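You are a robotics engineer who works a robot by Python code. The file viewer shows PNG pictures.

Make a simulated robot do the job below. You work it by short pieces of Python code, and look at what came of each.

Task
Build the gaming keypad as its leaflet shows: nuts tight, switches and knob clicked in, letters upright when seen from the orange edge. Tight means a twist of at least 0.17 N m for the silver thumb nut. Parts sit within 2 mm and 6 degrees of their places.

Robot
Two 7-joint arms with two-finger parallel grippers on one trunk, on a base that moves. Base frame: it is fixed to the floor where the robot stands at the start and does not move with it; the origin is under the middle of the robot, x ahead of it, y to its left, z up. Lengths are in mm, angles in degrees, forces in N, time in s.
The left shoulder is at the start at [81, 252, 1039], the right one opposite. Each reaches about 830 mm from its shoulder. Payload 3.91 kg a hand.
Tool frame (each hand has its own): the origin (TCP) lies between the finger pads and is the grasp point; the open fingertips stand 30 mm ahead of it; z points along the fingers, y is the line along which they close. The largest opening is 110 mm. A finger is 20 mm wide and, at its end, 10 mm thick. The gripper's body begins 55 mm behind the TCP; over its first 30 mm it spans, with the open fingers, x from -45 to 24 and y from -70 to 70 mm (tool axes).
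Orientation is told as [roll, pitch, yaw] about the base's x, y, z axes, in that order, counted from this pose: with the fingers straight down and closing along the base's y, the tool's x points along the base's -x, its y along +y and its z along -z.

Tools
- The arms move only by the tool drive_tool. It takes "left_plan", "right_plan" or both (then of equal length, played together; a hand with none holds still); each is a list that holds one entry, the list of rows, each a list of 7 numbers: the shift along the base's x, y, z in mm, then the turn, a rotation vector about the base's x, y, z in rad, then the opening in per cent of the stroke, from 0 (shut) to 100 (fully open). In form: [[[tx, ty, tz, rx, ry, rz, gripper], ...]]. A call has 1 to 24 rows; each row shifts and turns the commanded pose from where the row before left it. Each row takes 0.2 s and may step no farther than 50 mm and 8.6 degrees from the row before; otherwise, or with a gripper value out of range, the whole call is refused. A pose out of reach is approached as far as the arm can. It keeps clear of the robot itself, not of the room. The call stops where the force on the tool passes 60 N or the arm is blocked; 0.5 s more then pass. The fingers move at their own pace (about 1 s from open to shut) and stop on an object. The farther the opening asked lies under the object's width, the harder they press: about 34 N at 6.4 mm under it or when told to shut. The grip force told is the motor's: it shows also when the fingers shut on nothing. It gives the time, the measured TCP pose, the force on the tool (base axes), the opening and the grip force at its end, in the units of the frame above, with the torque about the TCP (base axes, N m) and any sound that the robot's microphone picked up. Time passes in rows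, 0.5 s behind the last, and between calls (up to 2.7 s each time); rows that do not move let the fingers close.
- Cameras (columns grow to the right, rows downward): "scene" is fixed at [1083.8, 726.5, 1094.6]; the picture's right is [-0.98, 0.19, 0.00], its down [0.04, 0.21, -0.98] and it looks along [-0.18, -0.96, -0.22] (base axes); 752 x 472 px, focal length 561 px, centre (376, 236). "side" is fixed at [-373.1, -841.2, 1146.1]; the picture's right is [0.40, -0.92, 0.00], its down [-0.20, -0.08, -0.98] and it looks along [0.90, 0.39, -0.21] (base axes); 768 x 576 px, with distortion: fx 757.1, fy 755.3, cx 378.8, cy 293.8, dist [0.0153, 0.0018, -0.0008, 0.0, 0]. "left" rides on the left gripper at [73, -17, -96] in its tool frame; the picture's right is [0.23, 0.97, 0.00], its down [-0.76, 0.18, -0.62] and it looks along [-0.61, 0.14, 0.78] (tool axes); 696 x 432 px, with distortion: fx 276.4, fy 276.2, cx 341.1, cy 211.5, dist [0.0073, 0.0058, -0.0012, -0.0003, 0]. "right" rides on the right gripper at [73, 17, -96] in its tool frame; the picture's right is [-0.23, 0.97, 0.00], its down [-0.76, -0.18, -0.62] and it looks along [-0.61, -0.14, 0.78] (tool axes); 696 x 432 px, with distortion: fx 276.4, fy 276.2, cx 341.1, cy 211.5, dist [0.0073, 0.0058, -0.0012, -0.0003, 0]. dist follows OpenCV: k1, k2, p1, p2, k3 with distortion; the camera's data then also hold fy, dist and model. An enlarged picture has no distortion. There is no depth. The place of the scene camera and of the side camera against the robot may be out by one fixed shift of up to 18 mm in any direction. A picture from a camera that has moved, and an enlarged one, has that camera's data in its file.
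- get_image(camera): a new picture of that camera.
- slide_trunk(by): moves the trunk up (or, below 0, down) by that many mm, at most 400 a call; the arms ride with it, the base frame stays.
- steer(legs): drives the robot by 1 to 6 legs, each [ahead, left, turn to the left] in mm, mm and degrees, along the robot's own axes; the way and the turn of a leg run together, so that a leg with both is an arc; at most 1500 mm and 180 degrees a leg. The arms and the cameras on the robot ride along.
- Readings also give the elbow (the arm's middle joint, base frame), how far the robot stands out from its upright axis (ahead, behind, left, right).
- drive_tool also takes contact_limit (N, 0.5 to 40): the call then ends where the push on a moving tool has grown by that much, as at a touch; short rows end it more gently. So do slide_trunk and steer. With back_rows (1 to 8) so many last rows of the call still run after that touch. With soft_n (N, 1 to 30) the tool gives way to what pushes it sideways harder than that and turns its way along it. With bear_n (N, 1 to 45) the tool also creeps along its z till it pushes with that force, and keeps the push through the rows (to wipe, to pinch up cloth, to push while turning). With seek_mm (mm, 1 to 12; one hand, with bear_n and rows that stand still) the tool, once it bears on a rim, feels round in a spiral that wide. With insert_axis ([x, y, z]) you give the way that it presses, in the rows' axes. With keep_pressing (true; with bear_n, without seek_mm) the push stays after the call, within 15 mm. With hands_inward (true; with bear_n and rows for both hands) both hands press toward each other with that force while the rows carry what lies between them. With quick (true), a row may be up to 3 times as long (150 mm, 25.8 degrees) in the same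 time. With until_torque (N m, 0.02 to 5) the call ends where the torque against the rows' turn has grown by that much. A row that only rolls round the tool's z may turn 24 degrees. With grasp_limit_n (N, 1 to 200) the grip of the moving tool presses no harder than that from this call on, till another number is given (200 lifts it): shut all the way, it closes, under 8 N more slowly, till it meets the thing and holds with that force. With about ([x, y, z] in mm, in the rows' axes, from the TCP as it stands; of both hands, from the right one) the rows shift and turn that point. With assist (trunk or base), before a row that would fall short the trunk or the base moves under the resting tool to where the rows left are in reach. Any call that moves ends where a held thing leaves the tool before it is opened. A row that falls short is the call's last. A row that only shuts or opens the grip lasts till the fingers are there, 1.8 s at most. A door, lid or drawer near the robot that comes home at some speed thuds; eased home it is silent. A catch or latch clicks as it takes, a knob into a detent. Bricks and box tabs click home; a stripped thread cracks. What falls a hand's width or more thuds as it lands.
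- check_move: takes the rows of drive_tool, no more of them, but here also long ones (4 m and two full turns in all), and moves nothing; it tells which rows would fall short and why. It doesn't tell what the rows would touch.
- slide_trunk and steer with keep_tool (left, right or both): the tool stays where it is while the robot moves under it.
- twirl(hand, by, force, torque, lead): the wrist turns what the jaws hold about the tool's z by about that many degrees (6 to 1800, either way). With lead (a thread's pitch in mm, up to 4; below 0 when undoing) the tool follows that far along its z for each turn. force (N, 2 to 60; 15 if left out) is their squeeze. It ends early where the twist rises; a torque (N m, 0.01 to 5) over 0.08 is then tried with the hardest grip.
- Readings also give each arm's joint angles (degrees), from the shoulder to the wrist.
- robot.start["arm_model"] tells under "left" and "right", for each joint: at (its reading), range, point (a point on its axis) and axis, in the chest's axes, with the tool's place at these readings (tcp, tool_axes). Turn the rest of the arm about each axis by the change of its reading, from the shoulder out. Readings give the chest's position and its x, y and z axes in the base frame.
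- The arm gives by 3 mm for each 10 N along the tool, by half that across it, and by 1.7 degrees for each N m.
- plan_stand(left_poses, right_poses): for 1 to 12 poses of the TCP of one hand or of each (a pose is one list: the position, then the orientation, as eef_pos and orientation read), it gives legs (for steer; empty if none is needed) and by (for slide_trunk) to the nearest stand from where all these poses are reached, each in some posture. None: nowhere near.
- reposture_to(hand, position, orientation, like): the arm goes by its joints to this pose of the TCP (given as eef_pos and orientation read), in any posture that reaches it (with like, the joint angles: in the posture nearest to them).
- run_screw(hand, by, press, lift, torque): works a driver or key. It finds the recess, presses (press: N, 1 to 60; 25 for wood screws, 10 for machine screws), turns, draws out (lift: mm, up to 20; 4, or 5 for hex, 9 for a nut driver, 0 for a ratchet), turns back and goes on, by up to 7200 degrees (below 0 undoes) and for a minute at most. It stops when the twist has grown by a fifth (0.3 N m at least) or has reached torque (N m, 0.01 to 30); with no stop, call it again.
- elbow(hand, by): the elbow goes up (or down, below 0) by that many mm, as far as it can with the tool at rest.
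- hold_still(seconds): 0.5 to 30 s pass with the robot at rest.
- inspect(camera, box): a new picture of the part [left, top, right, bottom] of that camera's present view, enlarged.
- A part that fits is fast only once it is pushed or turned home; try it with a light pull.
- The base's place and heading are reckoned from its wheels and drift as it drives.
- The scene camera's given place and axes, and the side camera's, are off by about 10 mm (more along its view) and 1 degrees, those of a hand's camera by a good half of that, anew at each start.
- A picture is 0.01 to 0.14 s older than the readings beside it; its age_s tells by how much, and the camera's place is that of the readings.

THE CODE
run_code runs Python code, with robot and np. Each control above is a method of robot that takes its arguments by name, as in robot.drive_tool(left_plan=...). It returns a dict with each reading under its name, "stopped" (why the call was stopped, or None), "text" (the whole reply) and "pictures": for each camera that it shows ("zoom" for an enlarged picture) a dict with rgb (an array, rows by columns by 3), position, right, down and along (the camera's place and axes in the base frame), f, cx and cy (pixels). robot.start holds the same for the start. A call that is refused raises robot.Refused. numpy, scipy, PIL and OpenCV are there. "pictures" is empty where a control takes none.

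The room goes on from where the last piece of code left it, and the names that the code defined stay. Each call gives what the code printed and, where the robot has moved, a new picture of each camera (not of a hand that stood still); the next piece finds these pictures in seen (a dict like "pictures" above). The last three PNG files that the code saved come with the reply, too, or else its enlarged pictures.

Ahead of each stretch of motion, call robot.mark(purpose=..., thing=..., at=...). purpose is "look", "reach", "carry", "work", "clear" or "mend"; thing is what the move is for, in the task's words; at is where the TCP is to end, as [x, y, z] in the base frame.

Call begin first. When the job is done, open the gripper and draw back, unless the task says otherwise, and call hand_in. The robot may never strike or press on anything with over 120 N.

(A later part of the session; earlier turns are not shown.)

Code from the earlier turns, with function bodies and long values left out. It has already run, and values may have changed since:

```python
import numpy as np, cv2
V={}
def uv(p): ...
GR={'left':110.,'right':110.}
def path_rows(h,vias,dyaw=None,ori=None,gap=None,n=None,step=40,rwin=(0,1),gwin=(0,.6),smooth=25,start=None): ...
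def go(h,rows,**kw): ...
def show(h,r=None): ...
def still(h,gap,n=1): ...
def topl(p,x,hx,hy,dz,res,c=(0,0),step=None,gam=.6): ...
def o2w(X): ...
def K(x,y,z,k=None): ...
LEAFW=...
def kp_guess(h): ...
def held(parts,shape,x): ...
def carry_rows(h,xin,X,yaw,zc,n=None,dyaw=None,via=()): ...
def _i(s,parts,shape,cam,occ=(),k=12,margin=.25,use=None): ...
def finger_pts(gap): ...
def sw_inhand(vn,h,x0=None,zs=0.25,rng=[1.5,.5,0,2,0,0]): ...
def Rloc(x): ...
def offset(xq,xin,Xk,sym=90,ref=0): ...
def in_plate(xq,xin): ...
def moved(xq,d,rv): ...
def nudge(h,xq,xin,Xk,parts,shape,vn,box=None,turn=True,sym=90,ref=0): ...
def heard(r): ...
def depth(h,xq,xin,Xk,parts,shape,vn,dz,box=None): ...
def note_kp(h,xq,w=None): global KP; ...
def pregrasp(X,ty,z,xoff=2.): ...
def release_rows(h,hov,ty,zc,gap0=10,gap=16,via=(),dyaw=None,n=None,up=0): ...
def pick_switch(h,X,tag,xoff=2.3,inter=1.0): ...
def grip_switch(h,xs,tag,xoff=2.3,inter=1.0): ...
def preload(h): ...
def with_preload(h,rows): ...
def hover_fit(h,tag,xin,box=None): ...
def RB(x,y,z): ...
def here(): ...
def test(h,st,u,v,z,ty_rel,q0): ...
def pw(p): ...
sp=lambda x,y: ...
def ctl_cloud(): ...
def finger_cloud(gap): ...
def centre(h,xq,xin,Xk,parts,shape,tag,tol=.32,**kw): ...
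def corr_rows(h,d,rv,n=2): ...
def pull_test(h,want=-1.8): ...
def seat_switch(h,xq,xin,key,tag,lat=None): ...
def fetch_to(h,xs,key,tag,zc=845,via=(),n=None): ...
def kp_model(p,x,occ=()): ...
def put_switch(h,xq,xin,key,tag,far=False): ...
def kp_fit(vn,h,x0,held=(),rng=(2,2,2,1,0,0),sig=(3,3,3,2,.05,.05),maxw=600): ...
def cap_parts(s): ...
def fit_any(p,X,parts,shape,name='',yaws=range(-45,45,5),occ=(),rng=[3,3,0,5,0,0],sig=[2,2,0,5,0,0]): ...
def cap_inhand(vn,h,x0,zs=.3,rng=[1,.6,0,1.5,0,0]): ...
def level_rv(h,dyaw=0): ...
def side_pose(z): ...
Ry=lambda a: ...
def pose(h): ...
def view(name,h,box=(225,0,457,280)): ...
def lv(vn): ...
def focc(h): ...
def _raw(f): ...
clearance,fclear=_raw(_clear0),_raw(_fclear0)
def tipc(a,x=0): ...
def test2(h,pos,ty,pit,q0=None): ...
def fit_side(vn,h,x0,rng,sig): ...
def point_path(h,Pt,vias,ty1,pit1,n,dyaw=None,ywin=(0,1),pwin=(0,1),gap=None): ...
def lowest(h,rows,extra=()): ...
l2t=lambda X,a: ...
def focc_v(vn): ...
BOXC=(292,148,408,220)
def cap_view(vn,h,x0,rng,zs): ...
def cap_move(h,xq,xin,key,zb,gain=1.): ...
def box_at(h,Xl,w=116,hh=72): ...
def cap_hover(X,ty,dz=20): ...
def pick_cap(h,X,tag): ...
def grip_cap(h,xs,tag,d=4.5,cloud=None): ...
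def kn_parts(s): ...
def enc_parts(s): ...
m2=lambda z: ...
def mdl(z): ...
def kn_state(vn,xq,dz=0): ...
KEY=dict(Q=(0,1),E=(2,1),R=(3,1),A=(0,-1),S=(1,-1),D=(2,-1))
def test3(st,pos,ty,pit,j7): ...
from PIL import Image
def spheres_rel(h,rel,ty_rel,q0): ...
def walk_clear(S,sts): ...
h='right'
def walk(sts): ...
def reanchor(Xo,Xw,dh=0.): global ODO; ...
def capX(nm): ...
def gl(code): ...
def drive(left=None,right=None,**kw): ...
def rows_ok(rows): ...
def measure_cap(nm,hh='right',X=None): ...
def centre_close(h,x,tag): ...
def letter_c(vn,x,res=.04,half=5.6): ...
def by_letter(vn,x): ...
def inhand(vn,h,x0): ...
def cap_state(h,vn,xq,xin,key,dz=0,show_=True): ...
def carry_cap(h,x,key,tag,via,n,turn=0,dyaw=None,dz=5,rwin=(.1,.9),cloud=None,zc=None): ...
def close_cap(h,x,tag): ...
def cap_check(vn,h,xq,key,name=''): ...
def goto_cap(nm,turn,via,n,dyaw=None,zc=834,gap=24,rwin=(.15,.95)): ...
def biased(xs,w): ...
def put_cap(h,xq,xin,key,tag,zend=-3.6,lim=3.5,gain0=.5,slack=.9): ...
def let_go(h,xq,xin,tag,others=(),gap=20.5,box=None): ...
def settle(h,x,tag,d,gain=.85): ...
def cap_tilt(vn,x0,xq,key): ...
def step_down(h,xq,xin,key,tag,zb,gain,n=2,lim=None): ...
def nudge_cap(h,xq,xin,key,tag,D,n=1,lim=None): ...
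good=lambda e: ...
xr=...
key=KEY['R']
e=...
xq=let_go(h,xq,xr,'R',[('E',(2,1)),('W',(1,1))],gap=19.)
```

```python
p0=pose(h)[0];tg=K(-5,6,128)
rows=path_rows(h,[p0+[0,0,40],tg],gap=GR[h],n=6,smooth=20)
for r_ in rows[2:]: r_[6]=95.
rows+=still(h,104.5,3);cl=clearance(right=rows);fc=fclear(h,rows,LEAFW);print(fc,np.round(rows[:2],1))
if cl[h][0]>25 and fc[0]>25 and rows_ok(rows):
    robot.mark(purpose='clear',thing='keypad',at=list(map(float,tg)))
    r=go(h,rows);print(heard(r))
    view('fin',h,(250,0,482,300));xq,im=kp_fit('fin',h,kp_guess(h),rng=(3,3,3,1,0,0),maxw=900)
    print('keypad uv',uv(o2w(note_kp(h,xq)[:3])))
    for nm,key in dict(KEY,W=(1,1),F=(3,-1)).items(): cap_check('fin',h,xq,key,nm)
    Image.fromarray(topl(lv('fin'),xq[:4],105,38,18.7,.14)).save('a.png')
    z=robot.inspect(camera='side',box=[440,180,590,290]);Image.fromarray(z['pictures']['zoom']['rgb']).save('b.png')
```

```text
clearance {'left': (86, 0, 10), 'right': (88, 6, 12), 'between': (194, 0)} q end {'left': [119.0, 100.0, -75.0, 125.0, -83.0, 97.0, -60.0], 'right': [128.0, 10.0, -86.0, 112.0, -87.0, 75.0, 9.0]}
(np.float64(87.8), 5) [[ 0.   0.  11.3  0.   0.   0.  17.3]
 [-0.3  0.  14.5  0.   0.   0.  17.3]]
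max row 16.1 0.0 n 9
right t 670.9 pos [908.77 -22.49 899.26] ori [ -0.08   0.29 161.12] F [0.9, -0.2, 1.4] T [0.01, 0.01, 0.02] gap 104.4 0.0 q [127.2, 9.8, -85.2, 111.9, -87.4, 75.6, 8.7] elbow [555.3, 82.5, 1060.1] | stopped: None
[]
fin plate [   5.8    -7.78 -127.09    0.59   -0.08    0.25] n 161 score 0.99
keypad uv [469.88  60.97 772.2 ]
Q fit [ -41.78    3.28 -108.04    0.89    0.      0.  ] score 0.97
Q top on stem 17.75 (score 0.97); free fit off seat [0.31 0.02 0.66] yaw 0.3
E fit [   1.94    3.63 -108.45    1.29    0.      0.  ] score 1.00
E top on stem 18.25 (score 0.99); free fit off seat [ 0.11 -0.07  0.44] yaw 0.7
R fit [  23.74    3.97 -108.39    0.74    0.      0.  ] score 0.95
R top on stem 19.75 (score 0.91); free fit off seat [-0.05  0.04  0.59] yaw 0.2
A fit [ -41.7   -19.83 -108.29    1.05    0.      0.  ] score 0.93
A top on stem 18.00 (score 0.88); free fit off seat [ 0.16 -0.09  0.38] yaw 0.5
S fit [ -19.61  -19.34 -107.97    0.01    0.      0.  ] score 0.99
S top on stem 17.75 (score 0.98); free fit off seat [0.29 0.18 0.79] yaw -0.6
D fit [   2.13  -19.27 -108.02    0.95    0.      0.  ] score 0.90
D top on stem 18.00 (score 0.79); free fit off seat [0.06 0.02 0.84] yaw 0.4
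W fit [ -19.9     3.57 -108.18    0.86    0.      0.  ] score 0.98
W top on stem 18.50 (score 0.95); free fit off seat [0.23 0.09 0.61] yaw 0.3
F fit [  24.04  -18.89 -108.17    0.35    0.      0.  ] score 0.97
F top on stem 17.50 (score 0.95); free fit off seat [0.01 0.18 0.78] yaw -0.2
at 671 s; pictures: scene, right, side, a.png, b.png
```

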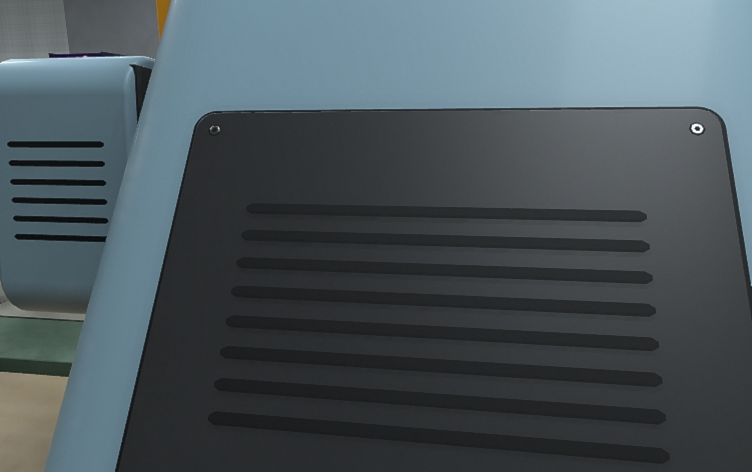

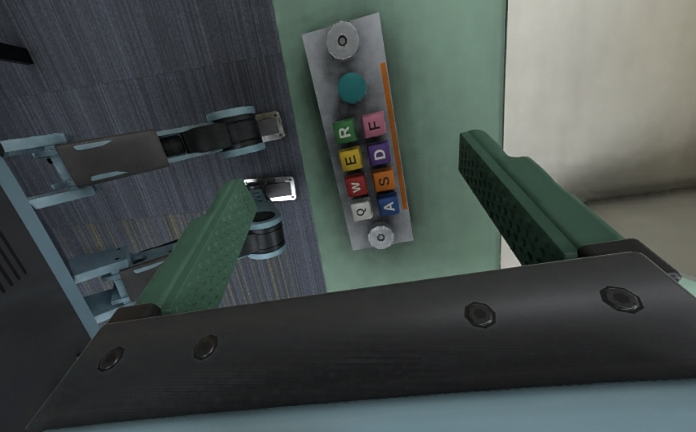

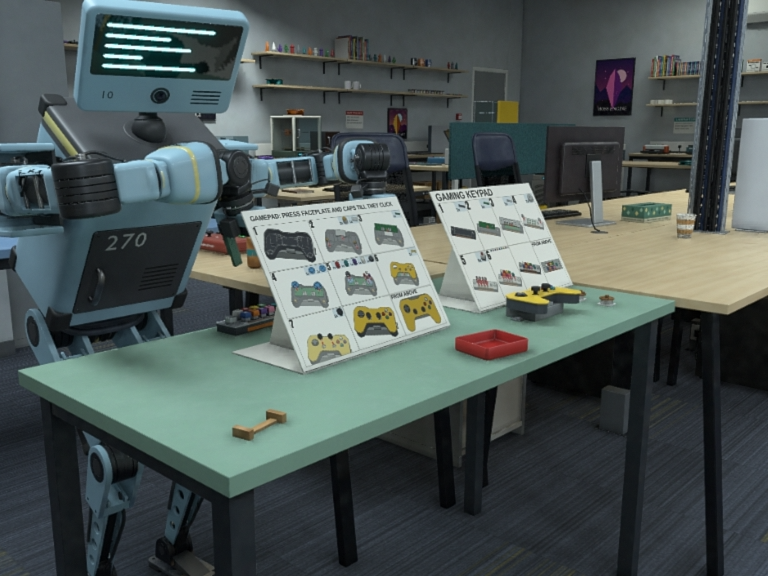

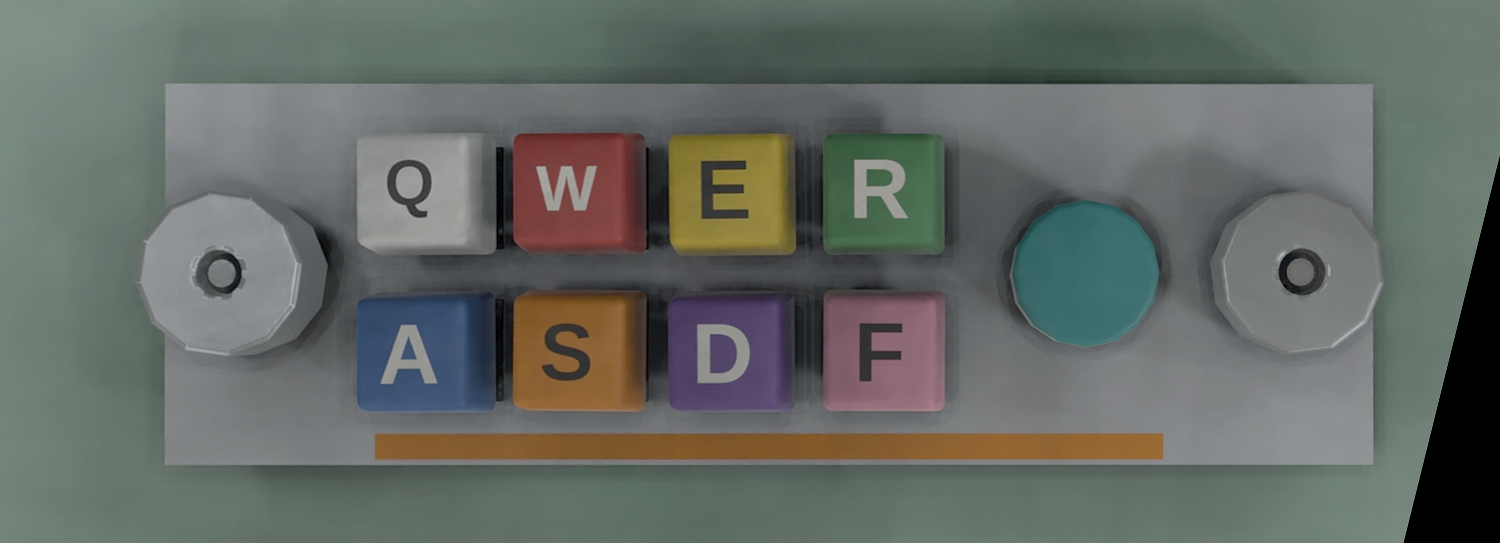

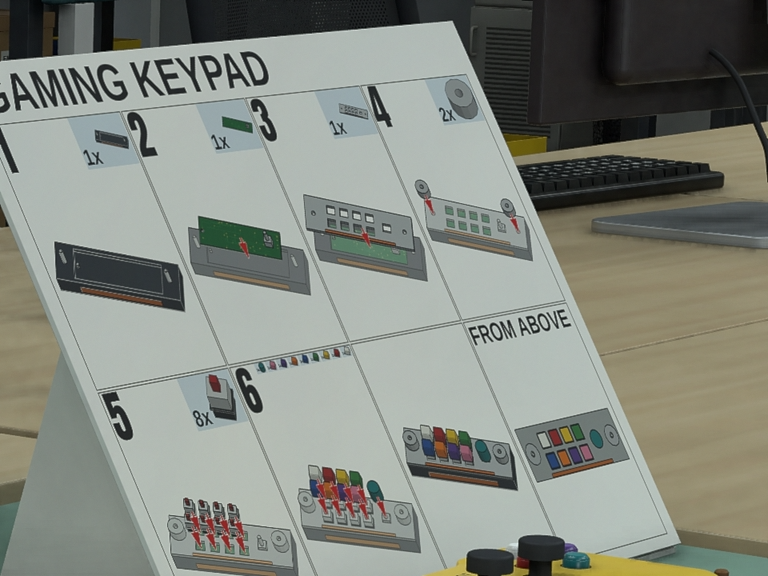

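```python
z=robot.inspect(camera='side',box=[200,285,300,350]);im=z['pictures']['zoom']['rgb'];Image.fromarray((255*(im/255.)**.7).astype(np.uint8)).save('a.png')
show('left');show('right')
```

```text
left t 670.9 pos [1283.96 -143.88  899.88] ori [  0.06   0.11 -18.64] F [-0.4, -0.3, 0.2] T [0.0, -0.02, 0.03] gap 16.0 0.2 q [118.8, 99.9, -75.3, 124.9, -83.6, 97.5, -60.1] elbow [1491.2, 79.1, 1046.2] | stopped: None
right t 670.9 pos [908.77 -22.49 899.26] ori [ -0.08   0.29 161.12] F [0.9, -0.2, 1.4] T [0.01, 0.01, 0.02] gap 104.4 0.0 q [127.2, 9.8, -85.2, 111.9, -87.4, 75.6, 8.7] elbow [555.3, 82.5, 1060.1] | stopped: None
at 671 s; pictures: a.png
```

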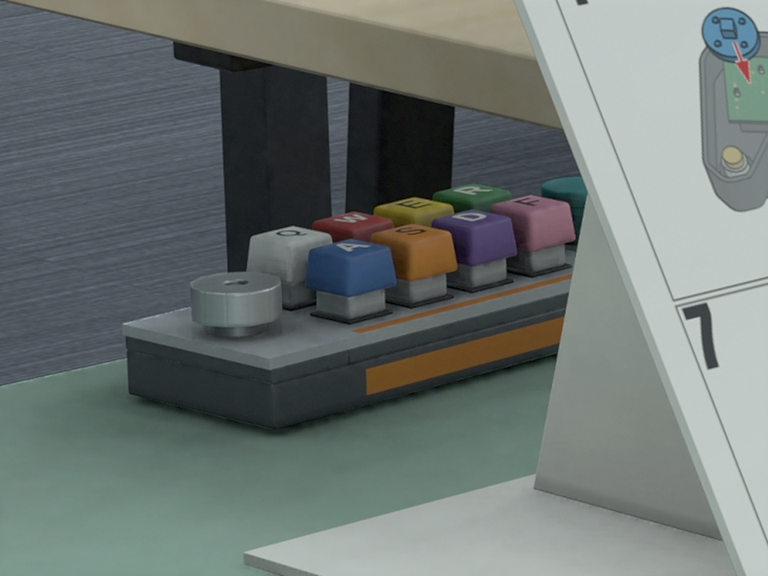

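Request:
hand_in()

```text
Handed in.
```

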